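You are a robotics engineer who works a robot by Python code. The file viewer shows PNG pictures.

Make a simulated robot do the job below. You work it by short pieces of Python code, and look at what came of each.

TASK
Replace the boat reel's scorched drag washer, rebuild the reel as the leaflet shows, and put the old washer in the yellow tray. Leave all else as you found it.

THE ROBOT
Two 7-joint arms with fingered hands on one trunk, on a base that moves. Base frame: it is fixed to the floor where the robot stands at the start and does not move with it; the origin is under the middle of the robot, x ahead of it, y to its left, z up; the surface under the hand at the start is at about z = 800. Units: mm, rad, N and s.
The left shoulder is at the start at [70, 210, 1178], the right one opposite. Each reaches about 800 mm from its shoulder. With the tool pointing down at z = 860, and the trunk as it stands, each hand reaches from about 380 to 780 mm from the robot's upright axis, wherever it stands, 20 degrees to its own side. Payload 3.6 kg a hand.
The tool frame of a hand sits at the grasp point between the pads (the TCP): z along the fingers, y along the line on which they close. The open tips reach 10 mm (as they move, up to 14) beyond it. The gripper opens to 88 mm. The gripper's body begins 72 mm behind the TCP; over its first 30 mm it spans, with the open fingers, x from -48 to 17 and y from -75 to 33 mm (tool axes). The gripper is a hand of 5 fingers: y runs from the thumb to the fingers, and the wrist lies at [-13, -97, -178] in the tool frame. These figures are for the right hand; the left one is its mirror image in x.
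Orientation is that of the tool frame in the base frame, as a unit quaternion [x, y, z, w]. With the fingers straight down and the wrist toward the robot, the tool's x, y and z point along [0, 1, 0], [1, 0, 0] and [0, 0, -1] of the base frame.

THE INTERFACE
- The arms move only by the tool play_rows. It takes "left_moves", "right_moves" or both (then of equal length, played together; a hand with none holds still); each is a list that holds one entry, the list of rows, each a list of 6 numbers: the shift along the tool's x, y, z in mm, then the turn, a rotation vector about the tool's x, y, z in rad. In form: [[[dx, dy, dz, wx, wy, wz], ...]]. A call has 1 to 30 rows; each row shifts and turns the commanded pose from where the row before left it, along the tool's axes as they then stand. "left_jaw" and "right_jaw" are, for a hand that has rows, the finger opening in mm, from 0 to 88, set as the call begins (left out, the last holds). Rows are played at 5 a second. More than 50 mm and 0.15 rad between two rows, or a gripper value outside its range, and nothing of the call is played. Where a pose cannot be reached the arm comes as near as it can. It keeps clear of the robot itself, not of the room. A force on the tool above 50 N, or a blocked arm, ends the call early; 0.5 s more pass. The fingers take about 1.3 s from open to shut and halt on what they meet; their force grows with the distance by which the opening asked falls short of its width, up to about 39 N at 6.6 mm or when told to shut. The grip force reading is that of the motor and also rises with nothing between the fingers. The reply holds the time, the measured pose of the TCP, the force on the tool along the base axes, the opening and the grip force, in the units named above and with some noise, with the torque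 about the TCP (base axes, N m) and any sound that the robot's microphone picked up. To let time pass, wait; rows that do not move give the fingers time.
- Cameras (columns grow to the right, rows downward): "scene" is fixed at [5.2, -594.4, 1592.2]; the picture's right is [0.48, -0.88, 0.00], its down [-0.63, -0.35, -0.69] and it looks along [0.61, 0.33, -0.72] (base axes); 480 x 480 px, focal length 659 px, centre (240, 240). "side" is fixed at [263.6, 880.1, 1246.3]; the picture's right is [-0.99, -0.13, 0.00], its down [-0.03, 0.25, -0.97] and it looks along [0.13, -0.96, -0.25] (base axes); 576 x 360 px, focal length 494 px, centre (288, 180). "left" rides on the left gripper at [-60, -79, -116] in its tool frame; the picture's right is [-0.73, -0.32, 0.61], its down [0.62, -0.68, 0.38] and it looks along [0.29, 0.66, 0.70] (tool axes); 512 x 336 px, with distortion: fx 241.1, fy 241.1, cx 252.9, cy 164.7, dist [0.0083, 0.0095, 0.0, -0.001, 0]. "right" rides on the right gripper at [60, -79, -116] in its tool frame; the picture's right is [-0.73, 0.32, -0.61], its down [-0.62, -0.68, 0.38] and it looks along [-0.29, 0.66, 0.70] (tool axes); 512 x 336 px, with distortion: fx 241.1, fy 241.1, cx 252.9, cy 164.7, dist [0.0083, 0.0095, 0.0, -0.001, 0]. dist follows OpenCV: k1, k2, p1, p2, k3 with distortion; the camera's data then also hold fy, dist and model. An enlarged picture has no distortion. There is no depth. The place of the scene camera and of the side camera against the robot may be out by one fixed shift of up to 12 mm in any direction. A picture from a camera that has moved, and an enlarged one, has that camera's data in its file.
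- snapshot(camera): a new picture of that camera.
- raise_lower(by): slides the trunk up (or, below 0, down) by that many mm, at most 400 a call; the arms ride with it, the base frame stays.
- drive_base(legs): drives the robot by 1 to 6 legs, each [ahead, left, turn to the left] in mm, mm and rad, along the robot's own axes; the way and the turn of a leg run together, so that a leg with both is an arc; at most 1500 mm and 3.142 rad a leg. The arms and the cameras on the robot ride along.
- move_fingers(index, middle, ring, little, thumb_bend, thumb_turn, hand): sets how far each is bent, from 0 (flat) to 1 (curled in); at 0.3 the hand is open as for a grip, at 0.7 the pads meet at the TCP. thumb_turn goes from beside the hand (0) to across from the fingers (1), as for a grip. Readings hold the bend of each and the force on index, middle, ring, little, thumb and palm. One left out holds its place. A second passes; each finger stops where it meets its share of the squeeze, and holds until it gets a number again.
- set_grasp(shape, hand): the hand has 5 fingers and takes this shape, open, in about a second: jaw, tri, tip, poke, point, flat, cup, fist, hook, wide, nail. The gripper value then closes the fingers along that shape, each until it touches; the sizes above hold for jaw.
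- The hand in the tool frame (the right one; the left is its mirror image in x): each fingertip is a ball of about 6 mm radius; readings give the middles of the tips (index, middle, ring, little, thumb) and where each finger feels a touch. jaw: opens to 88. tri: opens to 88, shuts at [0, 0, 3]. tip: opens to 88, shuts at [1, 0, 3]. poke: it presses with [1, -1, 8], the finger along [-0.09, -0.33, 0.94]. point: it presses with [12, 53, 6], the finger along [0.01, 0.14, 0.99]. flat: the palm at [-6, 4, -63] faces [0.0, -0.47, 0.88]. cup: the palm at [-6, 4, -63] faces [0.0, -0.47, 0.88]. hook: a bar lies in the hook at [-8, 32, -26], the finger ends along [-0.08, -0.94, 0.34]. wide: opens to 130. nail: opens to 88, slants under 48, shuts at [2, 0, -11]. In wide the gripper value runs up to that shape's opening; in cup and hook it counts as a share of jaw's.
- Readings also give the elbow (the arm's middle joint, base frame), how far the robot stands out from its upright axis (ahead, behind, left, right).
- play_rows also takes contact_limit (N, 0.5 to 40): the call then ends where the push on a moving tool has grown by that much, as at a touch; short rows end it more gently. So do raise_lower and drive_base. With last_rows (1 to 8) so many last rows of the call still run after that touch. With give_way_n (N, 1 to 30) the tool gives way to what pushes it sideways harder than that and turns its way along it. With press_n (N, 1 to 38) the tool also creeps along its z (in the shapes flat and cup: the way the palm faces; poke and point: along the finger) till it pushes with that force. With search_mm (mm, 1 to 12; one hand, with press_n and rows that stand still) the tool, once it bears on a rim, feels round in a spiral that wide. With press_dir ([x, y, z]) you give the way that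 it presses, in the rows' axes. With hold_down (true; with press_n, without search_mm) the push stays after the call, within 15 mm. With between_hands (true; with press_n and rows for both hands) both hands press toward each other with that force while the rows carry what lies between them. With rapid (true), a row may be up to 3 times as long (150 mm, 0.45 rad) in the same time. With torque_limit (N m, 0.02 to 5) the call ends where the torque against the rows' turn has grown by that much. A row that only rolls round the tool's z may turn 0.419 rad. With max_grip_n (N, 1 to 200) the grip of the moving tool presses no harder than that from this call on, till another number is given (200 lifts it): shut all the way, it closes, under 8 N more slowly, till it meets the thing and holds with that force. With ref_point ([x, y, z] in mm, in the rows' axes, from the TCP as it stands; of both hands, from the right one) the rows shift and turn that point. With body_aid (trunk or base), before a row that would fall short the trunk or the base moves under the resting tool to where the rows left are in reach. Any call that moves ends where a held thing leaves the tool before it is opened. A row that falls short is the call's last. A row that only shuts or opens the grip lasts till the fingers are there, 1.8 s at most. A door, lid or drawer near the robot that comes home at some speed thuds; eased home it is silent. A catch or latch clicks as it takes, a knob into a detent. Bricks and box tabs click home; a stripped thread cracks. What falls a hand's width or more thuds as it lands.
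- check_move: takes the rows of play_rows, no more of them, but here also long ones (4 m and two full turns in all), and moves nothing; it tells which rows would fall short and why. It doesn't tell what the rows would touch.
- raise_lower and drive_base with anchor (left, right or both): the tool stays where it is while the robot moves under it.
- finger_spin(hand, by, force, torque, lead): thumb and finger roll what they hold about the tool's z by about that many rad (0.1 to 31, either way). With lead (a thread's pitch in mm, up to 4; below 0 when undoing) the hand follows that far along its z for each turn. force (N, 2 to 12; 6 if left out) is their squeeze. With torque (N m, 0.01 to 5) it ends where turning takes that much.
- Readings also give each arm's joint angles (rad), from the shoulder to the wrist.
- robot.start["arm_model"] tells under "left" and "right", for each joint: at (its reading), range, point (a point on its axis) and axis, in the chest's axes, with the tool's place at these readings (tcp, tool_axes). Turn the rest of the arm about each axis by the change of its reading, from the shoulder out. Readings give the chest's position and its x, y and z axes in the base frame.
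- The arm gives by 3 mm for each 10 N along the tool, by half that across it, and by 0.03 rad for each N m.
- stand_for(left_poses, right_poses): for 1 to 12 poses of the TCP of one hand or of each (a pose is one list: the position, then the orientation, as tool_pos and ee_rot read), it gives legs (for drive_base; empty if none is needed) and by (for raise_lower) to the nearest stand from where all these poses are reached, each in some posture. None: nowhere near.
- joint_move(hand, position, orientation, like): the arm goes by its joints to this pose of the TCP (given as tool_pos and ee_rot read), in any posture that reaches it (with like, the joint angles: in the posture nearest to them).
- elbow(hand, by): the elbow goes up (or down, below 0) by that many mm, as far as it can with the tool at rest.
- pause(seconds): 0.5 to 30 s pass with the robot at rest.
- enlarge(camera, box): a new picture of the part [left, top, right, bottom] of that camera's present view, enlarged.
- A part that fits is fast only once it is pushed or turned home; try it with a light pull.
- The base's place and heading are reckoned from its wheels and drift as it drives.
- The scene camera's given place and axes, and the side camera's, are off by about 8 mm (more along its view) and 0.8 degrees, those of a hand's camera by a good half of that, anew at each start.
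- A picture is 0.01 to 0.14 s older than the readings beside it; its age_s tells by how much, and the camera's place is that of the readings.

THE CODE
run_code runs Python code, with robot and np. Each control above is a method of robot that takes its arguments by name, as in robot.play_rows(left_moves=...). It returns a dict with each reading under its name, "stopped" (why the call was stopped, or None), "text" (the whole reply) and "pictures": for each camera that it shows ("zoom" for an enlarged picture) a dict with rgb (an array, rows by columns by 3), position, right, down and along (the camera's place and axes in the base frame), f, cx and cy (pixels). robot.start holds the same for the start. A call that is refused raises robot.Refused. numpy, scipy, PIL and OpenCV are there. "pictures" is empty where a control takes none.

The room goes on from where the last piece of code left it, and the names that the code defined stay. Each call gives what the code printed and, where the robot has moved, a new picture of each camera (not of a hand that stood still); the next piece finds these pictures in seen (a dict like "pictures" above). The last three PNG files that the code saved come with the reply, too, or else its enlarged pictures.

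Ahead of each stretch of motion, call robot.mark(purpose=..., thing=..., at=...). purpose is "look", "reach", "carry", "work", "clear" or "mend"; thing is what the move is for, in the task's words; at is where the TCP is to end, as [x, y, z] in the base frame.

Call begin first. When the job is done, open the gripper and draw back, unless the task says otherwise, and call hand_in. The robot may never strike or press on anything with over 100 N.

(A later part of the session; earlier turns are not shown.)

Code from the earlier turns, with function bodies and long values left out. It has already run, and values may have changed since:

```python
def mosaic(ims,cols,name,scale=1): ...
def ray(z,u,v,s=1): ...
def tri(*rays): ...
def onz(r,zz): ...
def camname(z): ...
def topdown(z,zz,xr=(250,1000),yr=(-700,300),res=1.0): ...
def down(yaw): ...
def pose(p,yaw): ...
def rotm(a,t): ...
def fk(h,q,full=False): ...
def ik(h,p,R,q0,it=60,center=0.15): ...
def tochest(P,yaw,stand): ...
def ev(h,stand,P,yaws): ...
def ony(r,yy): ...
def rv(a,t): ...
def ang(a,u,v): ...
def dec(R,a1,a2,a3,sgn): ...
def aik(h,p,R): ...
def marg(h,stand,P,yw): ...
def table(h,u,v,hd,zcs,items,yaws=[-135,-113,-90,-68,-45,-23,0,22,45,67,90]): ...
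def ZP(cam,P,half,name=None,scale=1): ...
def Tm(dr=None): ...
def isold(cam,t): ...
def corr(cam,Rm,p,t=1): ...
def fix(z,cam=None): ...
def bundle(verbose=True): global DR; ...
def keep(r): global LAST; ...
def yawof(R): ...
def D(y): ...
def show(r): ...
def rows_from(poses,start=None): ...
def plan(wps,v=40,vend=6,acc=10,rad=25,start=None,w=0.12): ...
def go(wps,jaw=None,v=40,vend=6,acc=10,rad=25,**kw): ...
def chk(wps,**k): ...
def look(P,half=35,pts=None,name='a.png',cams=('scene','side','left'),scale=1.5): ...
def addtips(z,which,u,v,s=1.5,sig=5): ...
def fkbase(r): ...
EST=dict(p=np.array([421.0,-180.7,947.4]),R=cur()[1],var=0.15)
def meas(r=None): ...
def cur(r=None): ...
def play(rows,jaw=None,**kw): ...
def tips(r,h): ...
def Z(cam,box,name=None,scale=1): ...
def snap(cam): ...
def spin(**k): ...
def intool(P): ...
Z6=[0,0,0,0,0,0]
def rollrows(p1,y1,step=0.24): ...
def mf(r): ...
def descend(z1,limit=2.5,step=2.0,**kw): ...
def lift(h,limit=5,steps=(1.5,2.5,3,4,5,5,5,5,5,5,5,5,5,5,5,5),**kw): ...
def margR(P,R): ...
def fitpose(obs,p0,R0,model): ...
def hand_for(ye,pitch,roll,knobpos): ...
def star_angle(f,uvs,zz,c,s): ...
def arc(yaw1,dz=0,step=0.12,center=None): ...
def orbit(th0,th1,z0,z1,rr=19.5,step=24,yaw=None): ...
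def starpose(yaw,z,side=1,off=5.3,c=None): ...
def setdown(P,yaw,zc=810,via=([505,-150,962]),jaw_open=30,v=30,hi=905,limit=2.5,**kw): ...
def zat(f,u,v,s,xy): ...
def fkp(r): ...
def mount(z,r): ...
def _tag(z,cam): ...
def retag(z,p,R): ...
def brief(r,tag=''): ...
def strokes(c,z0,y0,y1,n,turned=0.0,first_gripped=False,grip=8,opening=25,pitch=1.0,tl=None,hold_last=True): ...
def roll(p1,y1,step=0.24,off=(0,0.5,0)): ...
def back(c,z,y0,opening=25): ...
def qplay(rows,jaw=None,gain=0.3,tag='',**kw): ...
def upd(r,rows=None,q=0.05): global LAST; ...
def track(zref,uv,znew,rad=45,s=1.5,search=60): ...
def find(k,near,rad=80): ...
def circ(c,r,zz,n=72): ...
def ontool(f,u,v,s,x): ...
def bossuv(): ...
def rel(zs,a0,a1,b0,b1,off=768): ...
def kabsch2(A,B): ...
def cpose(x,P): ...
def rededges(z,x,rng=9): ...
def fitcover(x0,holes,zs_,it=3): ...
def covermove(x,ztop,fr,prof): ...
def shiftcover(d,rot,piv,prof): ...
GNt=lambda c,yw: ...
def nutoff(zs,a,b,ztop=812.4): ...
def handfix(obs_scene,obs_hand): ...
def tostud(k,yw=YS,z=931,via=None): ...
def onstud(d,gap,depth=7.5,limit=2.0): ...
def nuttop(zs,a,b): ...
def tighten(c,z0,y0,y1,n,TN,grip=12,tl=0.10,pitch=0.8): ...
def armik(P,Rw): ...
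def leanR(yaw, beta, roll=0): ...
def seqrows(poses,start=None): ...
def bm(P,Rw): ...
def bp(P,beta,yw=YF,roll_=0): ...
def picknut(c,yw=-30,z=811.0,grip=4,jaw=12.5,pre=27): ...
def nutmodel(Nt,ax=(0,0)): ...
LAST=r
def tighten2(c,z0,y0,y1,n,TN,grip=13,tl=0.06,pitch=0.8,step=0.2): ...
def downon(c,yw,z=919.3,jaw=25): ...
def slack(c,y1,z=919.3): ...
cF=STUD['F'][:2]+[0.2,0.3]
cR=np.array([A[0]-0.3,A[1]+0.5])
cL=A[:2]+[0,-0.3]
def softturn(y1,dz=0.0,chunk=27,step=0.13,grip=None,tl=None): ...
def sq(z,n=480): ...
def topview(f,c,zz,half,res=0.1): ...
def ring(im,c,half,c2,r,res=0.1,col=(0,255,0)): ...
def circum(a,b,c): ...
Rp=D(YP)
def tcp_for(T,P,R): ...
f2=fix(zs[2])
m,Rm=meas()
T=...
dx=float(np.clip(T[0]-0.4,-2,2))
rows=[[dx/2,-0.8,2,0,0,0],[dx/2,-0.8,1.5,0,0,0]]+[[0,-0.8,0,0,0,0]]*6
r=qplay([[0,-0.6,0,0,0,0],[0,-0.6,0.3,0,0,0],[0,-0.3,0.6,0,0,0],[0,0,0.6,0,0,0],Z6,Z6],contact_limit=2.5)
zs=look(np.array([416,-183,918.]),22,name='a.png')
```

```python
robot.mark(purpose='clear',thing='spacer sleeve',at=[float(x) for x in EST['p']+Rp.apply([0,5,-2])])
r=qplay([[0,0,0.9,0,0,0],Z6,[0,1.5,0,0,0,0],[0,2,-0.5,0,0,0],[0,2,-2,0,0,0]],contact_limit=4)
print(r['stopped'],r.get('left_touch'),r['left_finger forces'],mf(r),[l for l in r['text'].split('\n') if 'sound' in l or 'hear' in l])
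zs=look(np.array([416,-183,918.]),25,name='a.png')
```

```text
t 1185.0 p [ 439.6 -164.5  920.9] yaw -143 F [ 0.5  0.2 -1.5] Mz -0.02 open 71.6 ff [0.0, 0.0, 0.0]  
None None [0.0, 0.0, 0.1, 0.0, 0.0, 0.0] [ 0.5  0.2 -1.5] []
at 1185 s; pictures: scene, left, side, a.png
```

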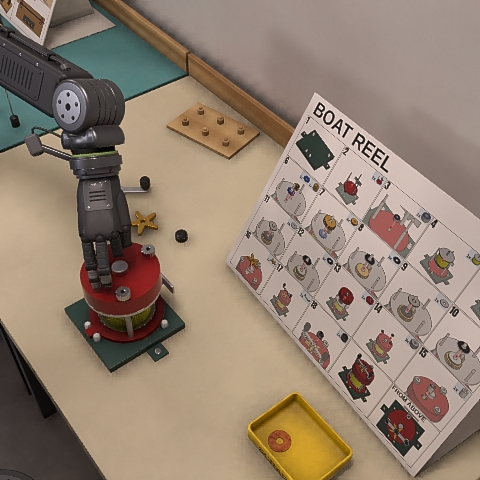

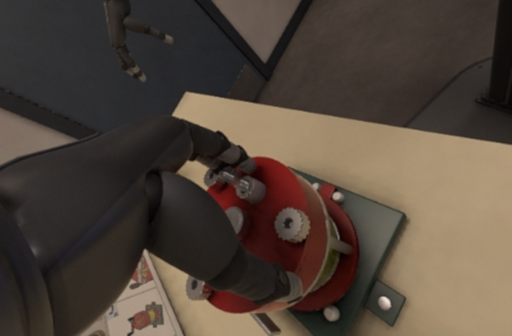

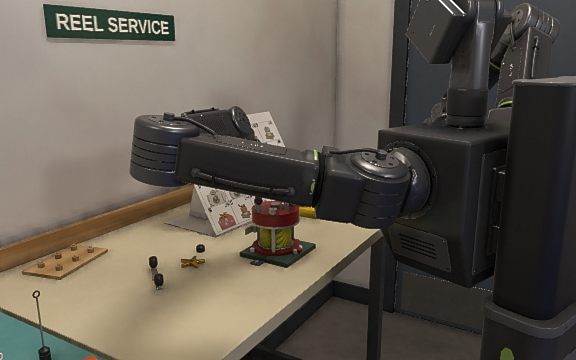

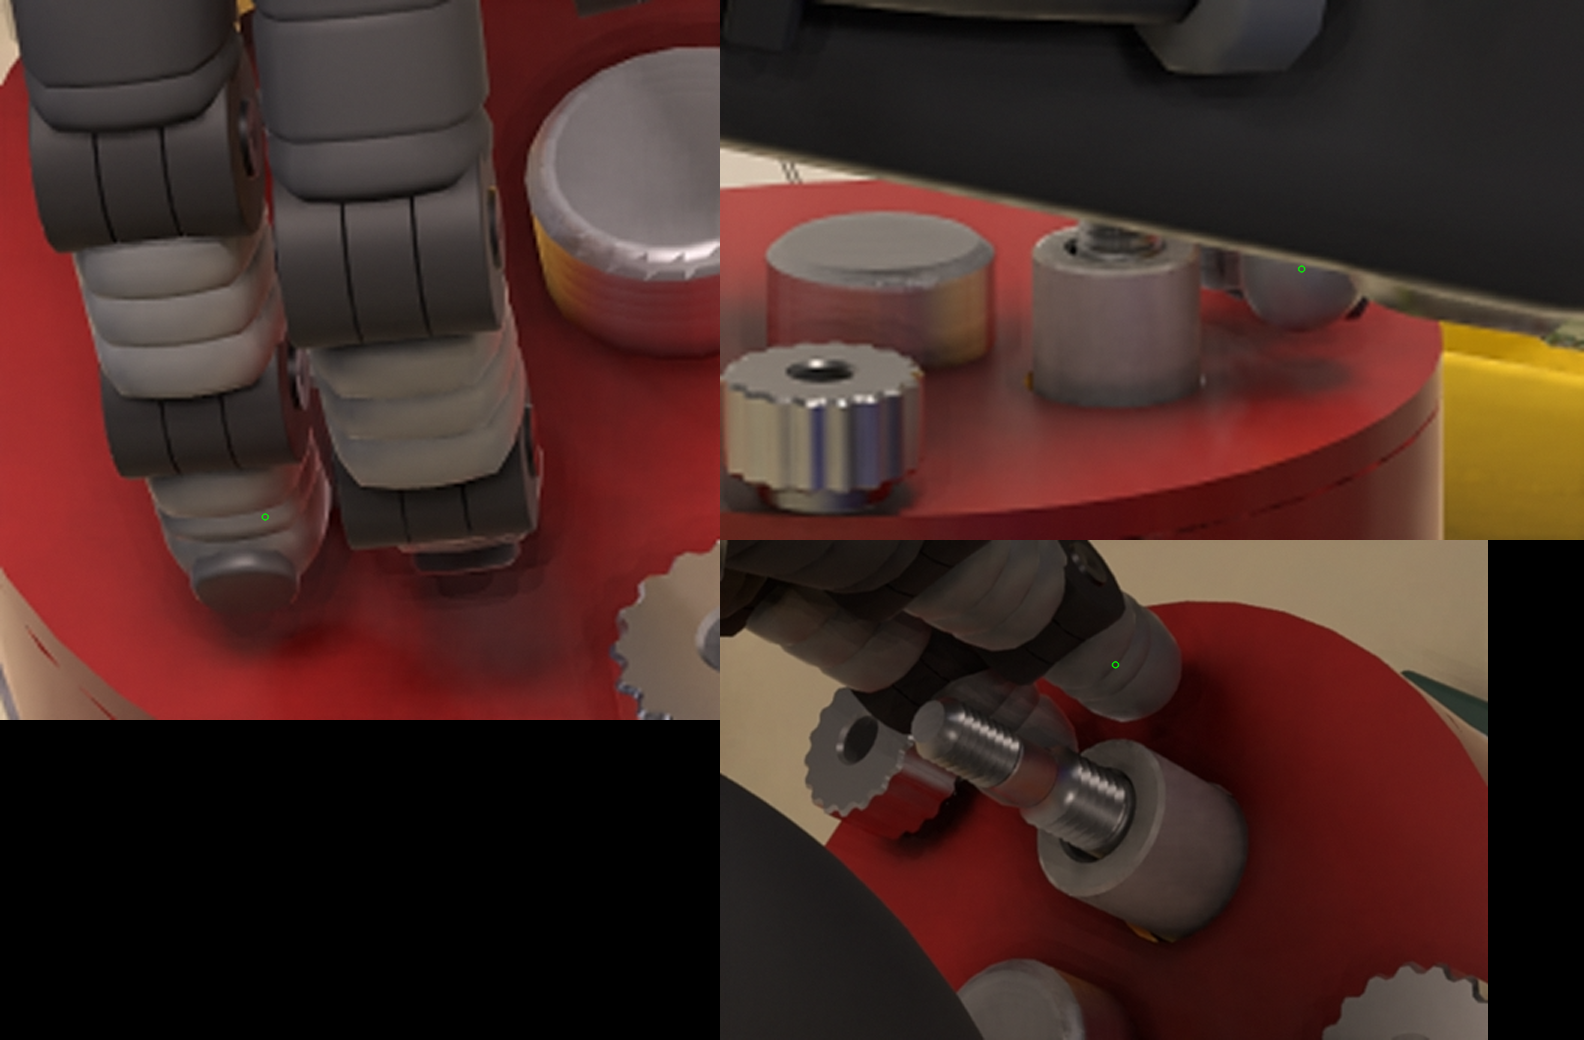

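```python
zs=[ZP(c,np.array([443,-190,915.]),62) for c in ('scene','left')]
ims=[]
for z in zs:
    im=topview(fix(z),(443,-188),919.5,60,0.14)
    for c in (cF,cR,cL): ring(im,(443,-188),60,c,9.3,0.14);ring(im,(443,-188),60,c,0.2,0.14)
    ims.append(im)
mosaic(ims,2,'a.png')
```

```text
at 1185 s; pictures: a.png
```

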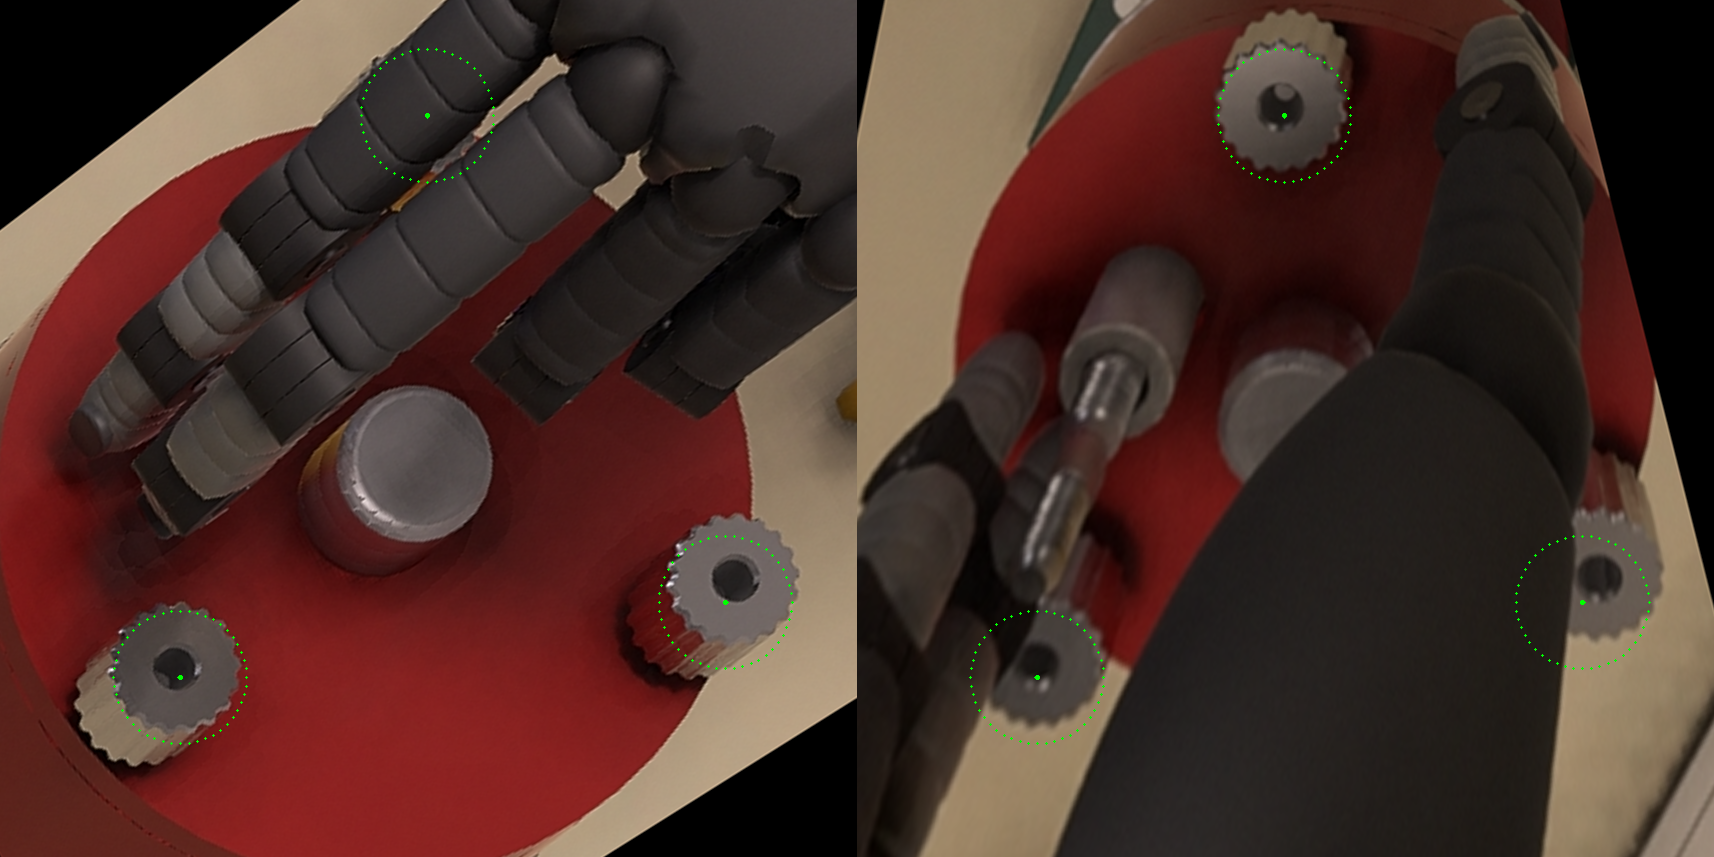

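```python
cR=np.array([407.7,-221.4]);cF=np.array([485.9,-209.1]);cL=np.array([441.6,-143.1])
robot.mark(purpose='reach',thing='thumb nut',at=[*map(float,cR),919.3])
p,R=cur()
wps=[(np.r_[p[:2],964],R),(np.r_[424,-195,968],D(-80)),(np.r_[GNt(cR,-10),955],D(-12))]
chk(wps,rad=15)
r=go(wps,rad=15)
zs=look(np.r_[cR,919.4],25,pts=circ(cR,9.3,919.5,16),name='a.png')
```

```text
24 every row is in reach
left fingertips at the last pose, as now bent (base frame): [[447.0, -237.0, 951.0], [449.0, -223.0, 952.0], [406.0, -200.0, 1002.0], [407.0, -191.0, 1007.0], [366.0, -213.0, 952.0]]
t 1190.7 stop: None | p [ 407.8 -222.1  955.5] yaw -12.3 tilt [ 0.13 -0.34] F [0.6, -0.1, 0.3] M [0.02, 0.0, 0.03] open 71.6 grip 0.2 ff [0.1, 0.0, 0.0, 0.0, 0.0, 0.0]
   tips [[-6.5, 42.5, 3.6], [7.3, 40.7, 2.4], [20.8, -5.5, -47.6], [29.7, -7.2, -51.8], [-0.3, -42.9, 3.4]] q [2.512, 0.19, -2.199, 2.079, 1.709, -1.234, 2.171] chest z 1048.4
   * left joints allow a turn about the tool's z of: [2.967, -1.047]
   est [ 407.39 -221.62  955.2 ]
at 1191 s; pictures: scene, left, side, a.png
```

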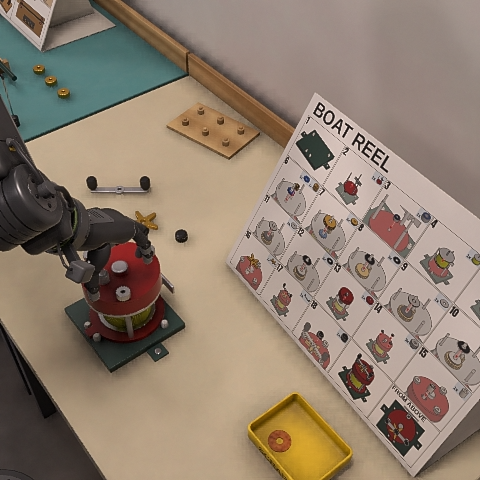

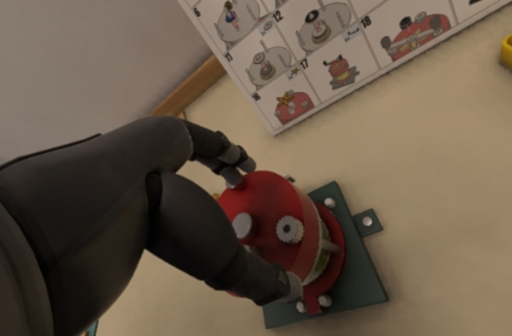

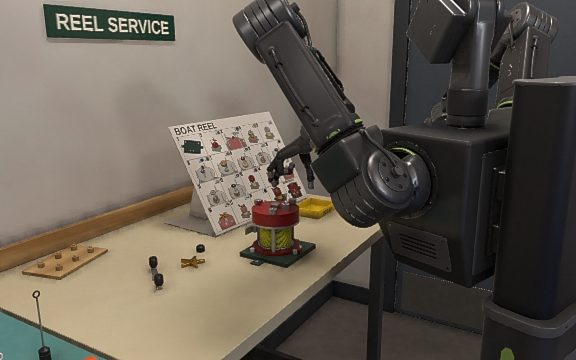

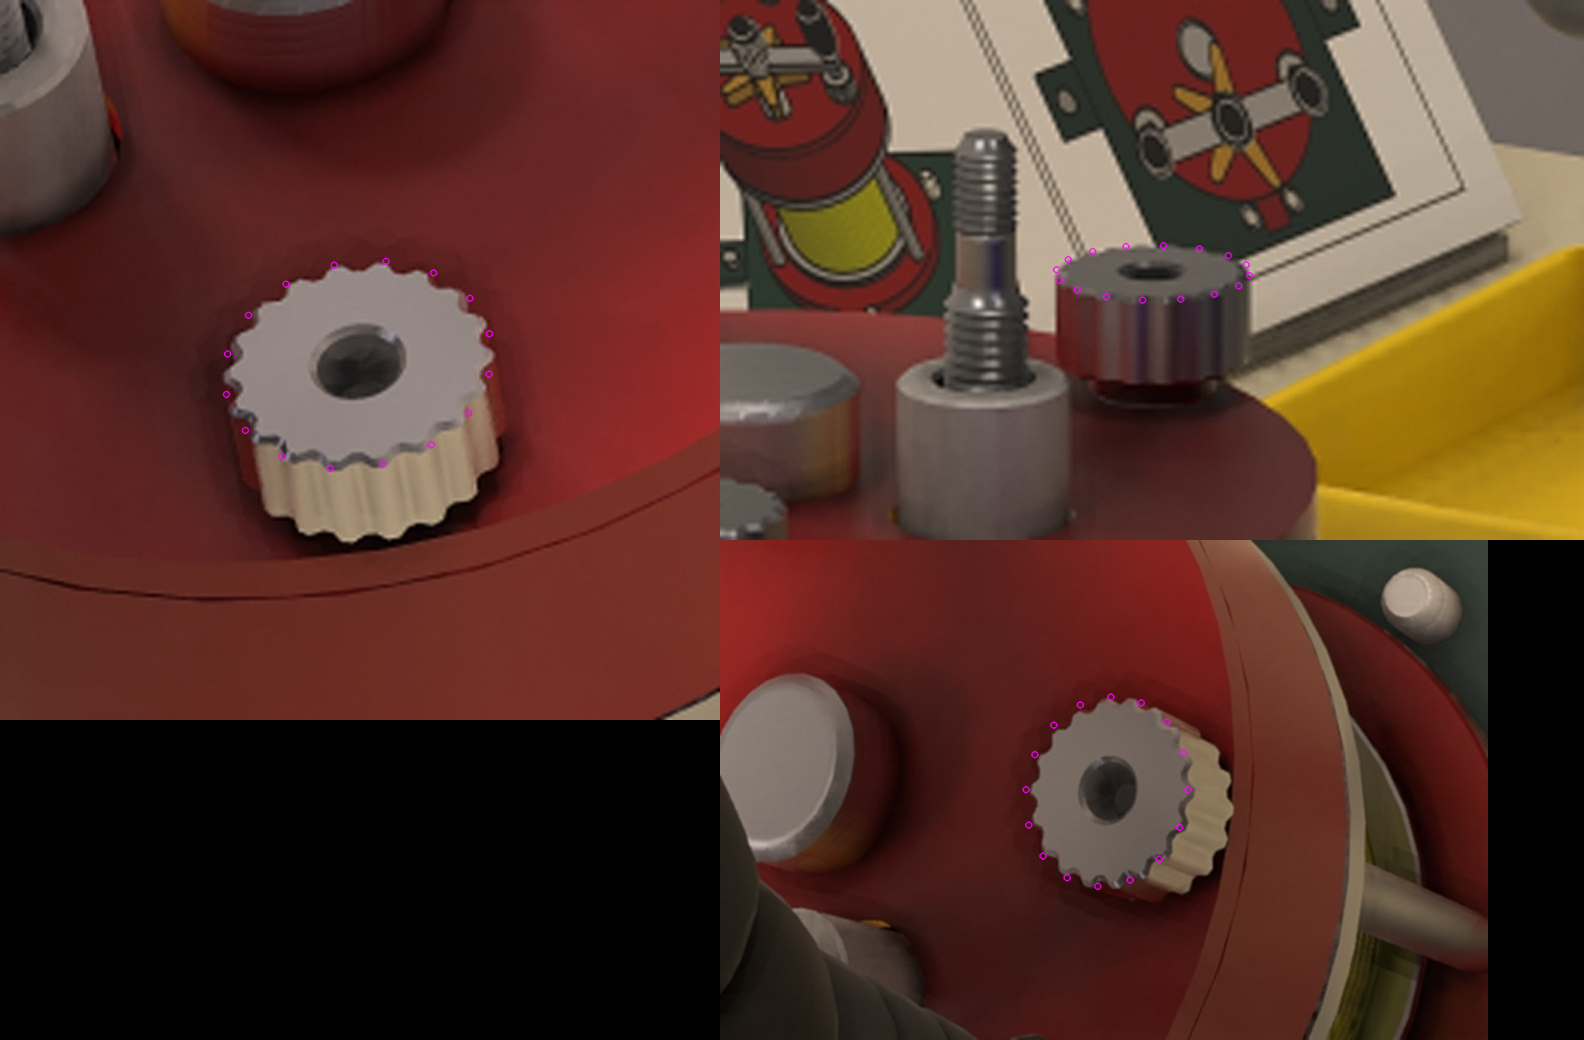

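```python
r=downon(cR,12)
robot.mark(purpose='work',thing='thumb nut',at=[*map(float,cR),919.2])
TN,st=tighten2(cR,919.3,12,-120,1,0,grip=13,tl=0.065,step=0.17)
print(TN,st,LAST['left_fingertips'],LAST['left_moment'])
zs=look(np.r_[cR,917],25,pts=circ(cR,9.3,919.4,16),name='a.png')
```

```text
down t 1192.7 p [ 407.7 -222.7  919.6] yaw 12 F [ 0.1 -1.  -0.2] Mz 0.01 open 25.5 ff [0.0, 0.0, 0.1]  
grip t 1194.1 p [ 406.7 -222.1  918.5] yaw 12 F [-1.9  0.2  0. ] Mz 0.0 open 12.2 ff [3.3, 4.0, 7.9]  
turn t 1198.2 p [ 410.1 -222.7  918.8] yaw -120 F [ 2.17 -2.23  0.08] Mz 0.06 open 12.2 ff [8.2, 9.4, 11.2] stopped in row 17 (left hand): the torque grew by the amount asked; the commanded pose is now the measured one 
-132.0207223063188 True [[-6.5, 12.8, 3.1], [7.2, 9.8, 2.6], [21.0, -3.7, -54.8], [30.1, -4.5, -58.7], [0.4, -10.2, 1.4]] [0.03, -0.02, 0.06]
at 1198 s; pictures: scene, left, side, a.png
```

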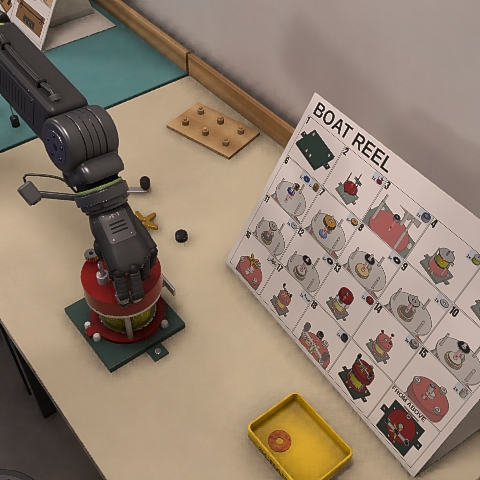

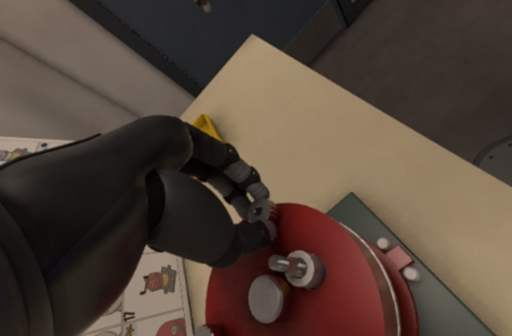

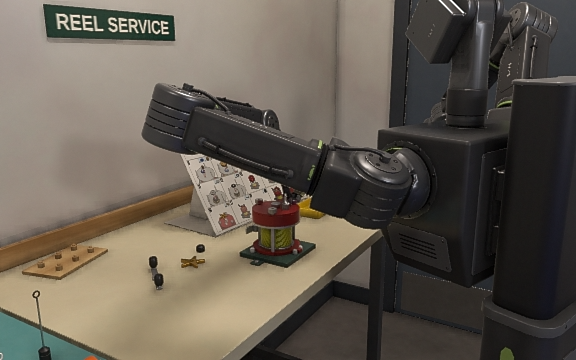

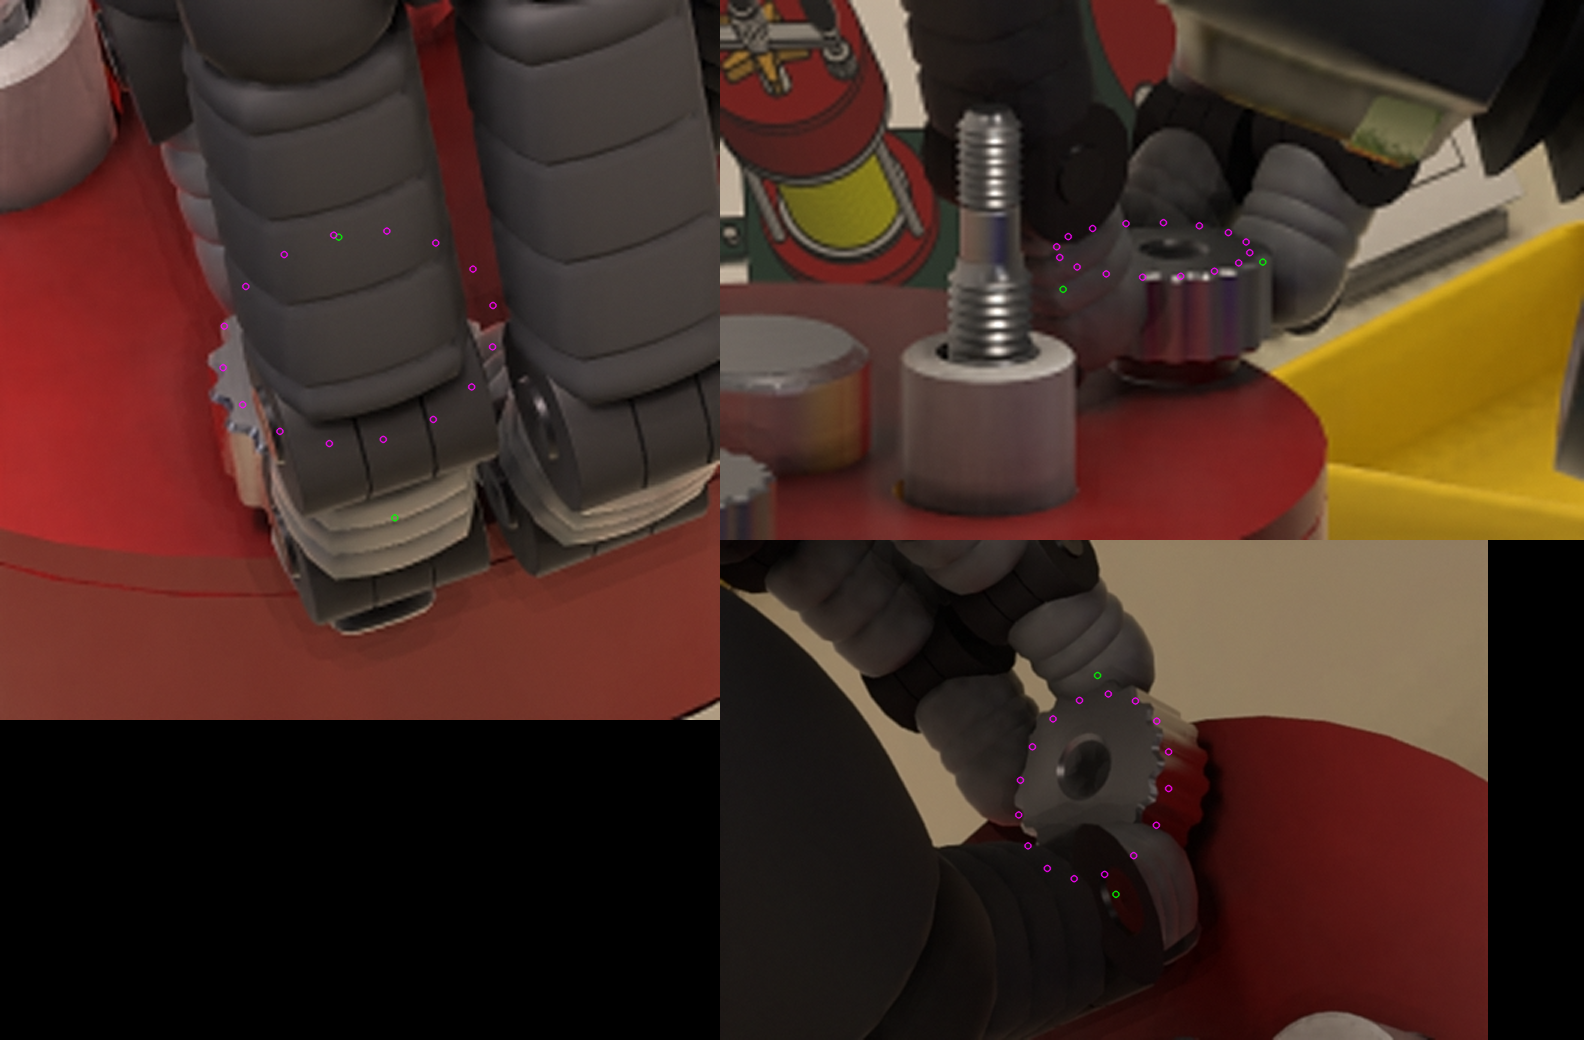

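```python
def knurl(c,cams=('side','left')): return [ZP(cm,np.r_[c,916.],12) for cm in cams]
k0=knurl([406,-221.3])
r=softturn(yawof(cur()[1])-9,step=0.08)
print(r['left_moment'],r['left_fingertips'])
k1=knurl([406,-221.3])
mosaic([sq(z,560) for z in k0+k1],2,'a.png')
```

```text
turn t 1199.3 p [ 410.6 -223.   918.8] yaw -129 F [ 0.35 -3.    0.  ] Mz 0.09 open 12.2 ff [8.1, 10.7, 9.8]  
[0.0, -0.02, 0.09] [[-7.1, 14.2, 2.8], [7.2, 9.8, 2.6], [21.0, -3.7, -54.8], [30.1, -4.5, -58.7], [-0.4, -9.6, 1.3]]
at 1199 s; pictures: scene, left, side, a.png
```

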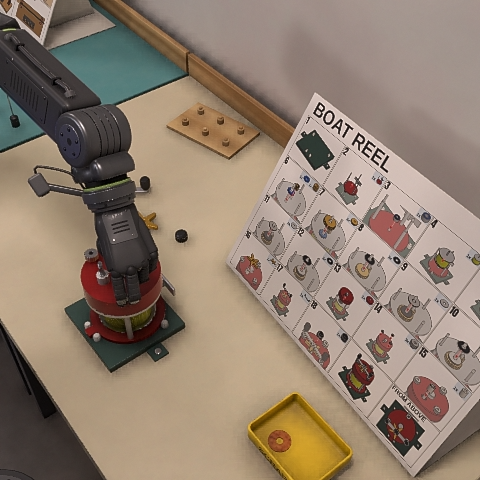

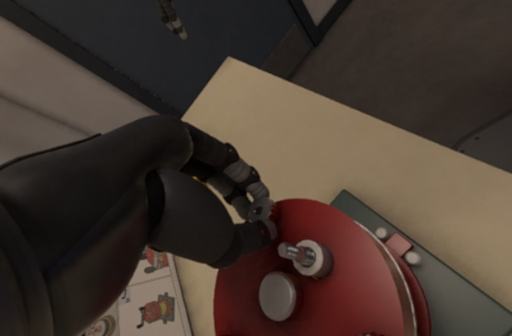

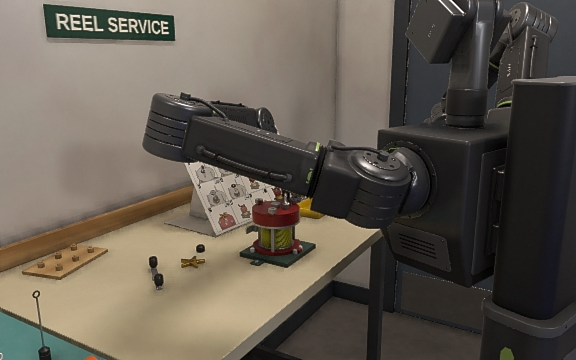

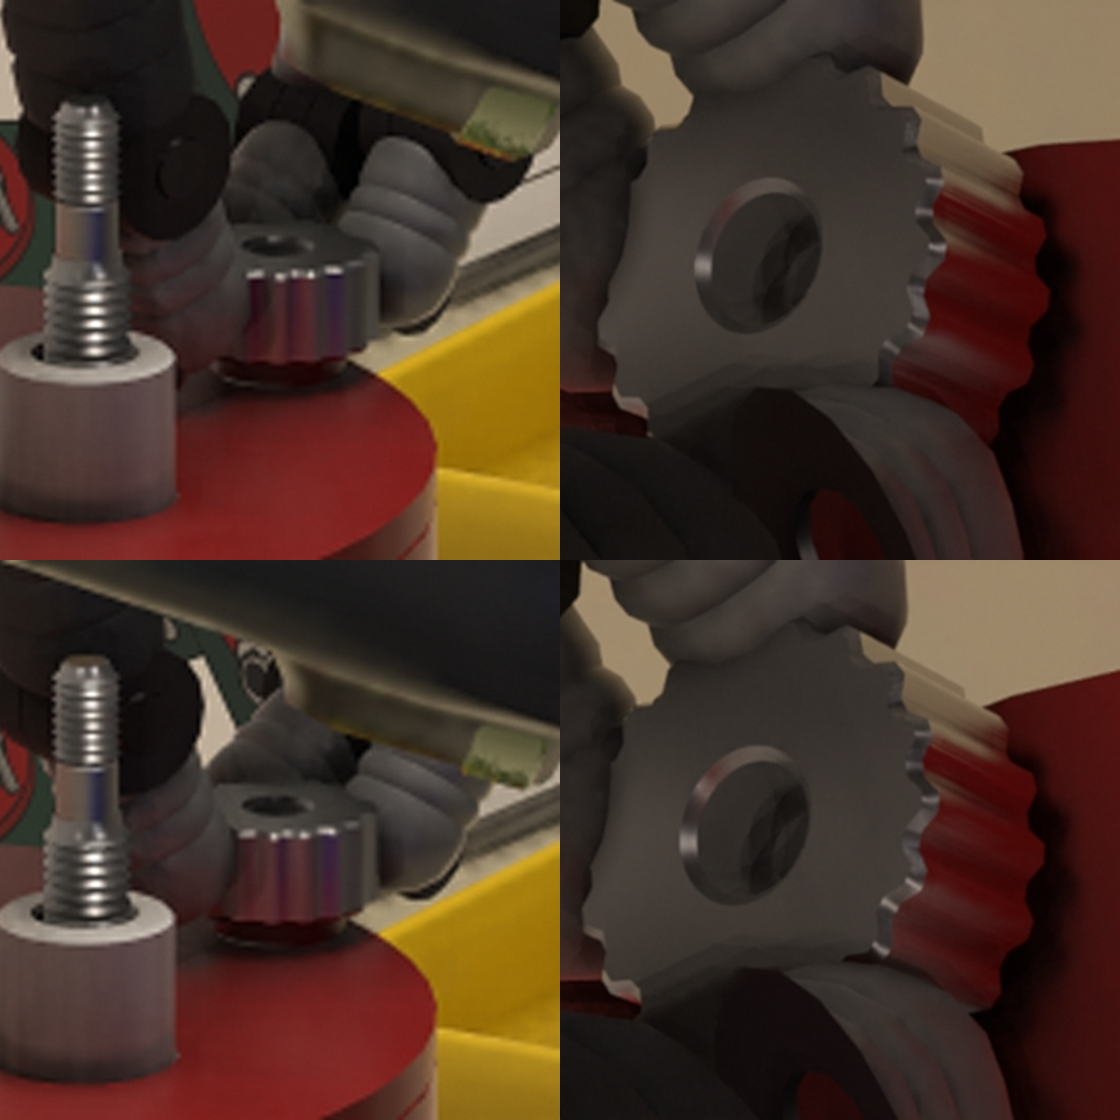

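```python
r=softturn(yawof(cur()[1])-6,step=0.08)
k2=knurl([406,-221.3])
mosaic([sq(z,560) for z in k1+k2],2,'b.png')
robot.mark(purpose='reach',thing='thumb nut',at=[*map(float,cF),919.3])
p,R=cur()
r=qplay([Z6,Z6,[0,0,-3,0,0,0]],jaw=27)
p,R=cur()
r=go([(np.r_[p[:2],945],R),(np.r_[445,-225,955],D(-80)),(np.r_[GNt(cF,-15),948],D(-15))],rad=15)
zs=look(np.r_[cF,919.4],25,pts=circ(cF,9.3,919.5,16),name='a.png')
```

```text
turn t 1200.4 p [ 410.7 -223.1  919.5] yaw -135 F [ 1.44 -2.87 -0.12] Mz 0.09 open 11.0 ff [8.7, 7.7, 9.8]  
 t 1202.7 p [ 410.4 -221.6  921.8] yaw -135 F [ 0.6  0.7 -0.2] Mz 0.01 open 27.7 ff [0.0, 0.0, 0.0]  
t 1207.5 stop: None | p [ 482.6 -209.5  947.9] yaw -15.0 tilt [ 0.14 -0.18] F [-0.4, -0.8, -0.2] M [-0.02, 0.02, 0.0] open 27.8 grip 0.1 ff [0.1, 0.1, 0.0, 0.0, 0.0, 0.0]
   tips [[-7.3, 19.9, 3.4], [6.6, 18.8, 2.9], [22.0, -5.4, -47.8], [30.0, -7.1, -52.1], [-0.4, -19.7, 1.9]] q [2.384, 0.435, -2.222, 2.061, 1.492, -1.276, 1.991] chest z 1049.2
   * left joints allow a turn about the tool's z of: [2.793, -1.047]
   est [ 484.26 -209.16  947.96]
at 1208 s; pictures: scene, left, side, b.png, a.png
```

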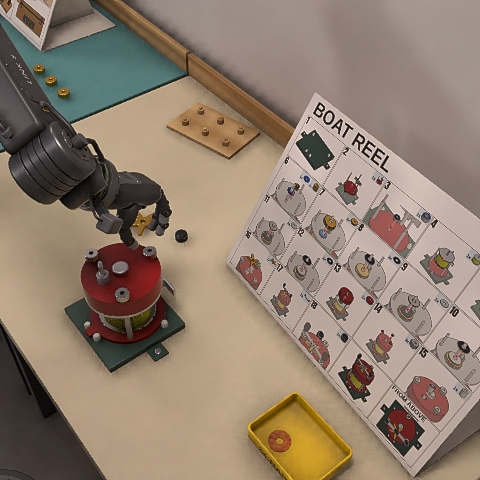

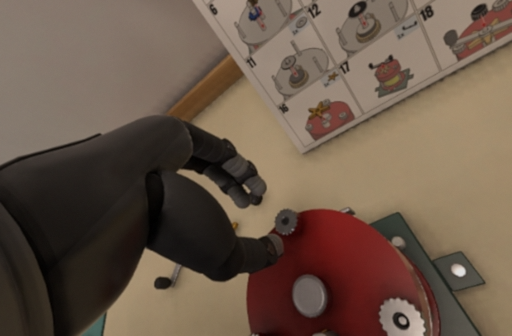

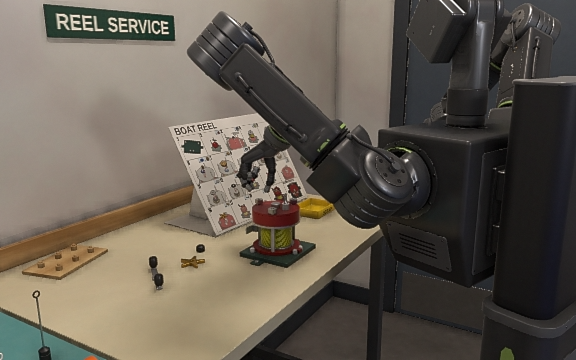

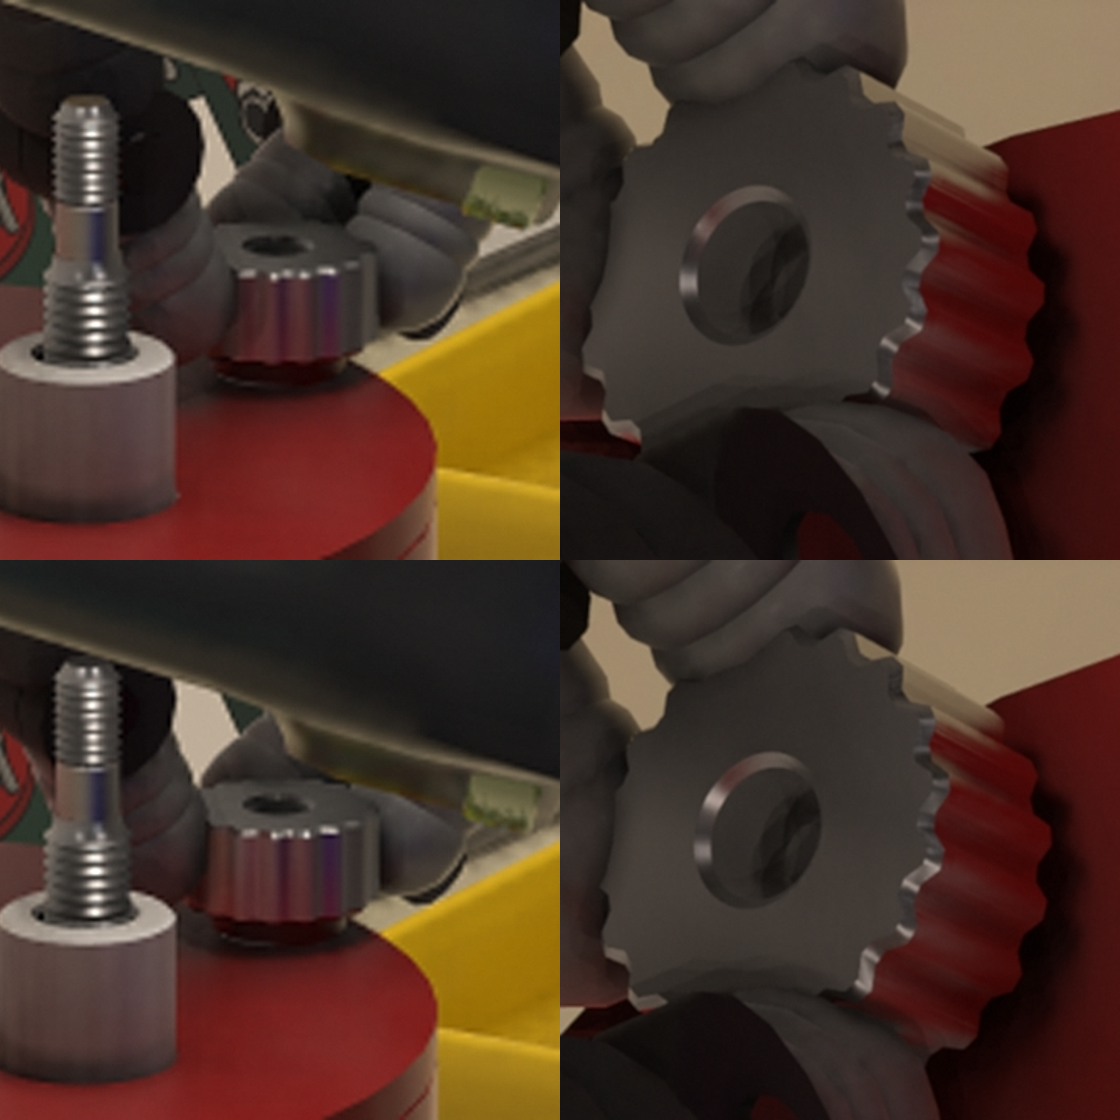

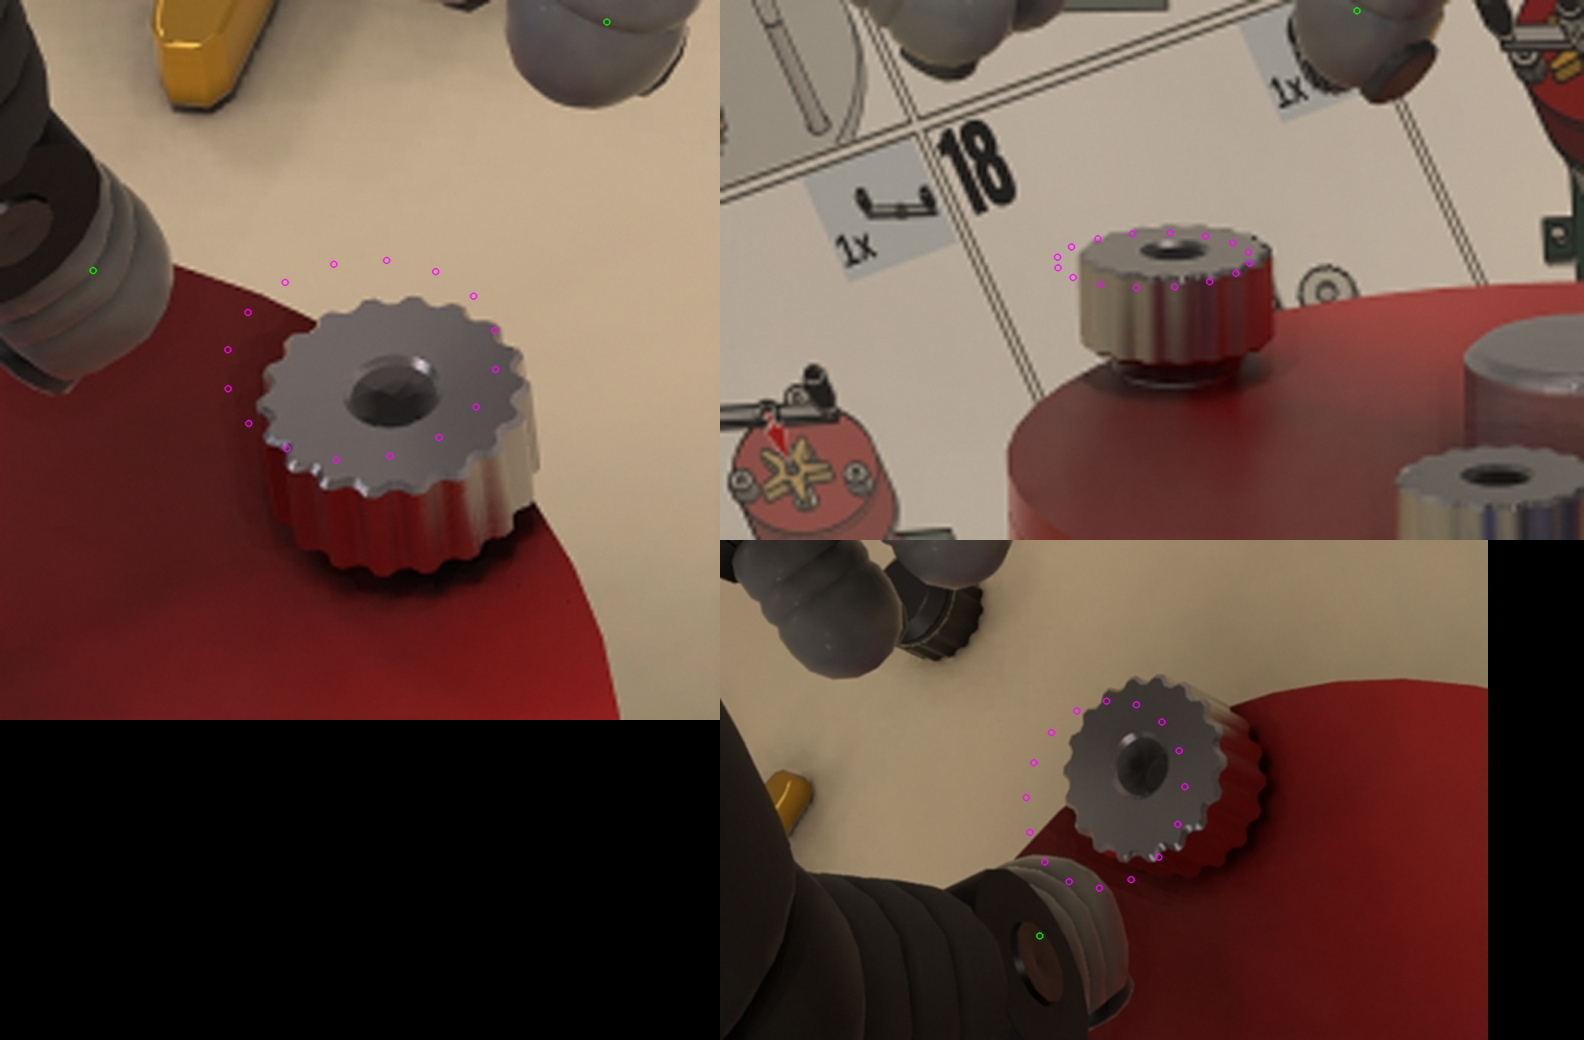

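```python
N=nuttop(zs,(393,395),(1175,251));Ph=onz(ray(fix(zs[2]),1142-720,765-540,1.5),919.6);m,Rm=meas();print(Ph,Ph-m,m,EST['p'],fkp(LAST))
cF=N[:2].copy()
# hand position against the nut, from the hand camera
EST['p'][:2]=0.5*EST['p'][:2]+0.5*(cF-(Ph-m)[:2]);print(EST['p'])
r=downon(cF,12)
robot.mark(purpose='work',thing='thumb nut',at=[*map(float,cF),919.2])
TN,st=tighten2(cF,919.3,12,-120,1,0,grip=13,tl=0.065,step=0.17)
print(TN,st,LAST['left_fingertips'],LAST['left_moment'])
zs=look(np.r_[cF,917],25,pts=circ(cF,9.3,919.4,16),name='a.png')
```

```text
[ 484.34 -212.69  919.35] [0.09, 0.09]
[ 484.36 -213.98  919.6 ] [  1.76  -4.48 -28.3 ] [ 482.6 -209.5  947.9] [ 484.26 -209.16  947.96] [ 483.31 -206.75  949.19]
[ 483.42 -208.69  947.96]
down t 1209.4 p [ 483.4 -211.6  920.3] yaw 12 F [ 0.  -0.6  0.1] Mz 0.02 open 24.8 ff [0.1, 0.0, 0.0]  
grip t 1210.9 p [ 484.7 -211.7  917.6] yaw 12 F [-0.6  0.2 -0.2] Mz -0.02 open 10.6 ff [5.6, 5.8, 10.5]  
turn t 1214.8 p [ 488.1 -213.4  919.8] yaw -119 F [ 2.6 -1.3 -0.4] Mz 0.06 open 9.8 ff [9.1, 3.7, 10.5] stopped in row 16 (left hand): the torque grew by the amount asked; the commanded pose is now the measured one 
-131.47063792374792 True [[-7.9, 11.2, 3.3], [8.1, 6.6, 2.2], [21.2, -2.2, -54.9], [31.1, -3.2, -59.6], [2.1, -10.2, 1.7]] [-0.03, 0.02, 0.06]
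at 1215 s; pictures: scene, left, side, a.png
```

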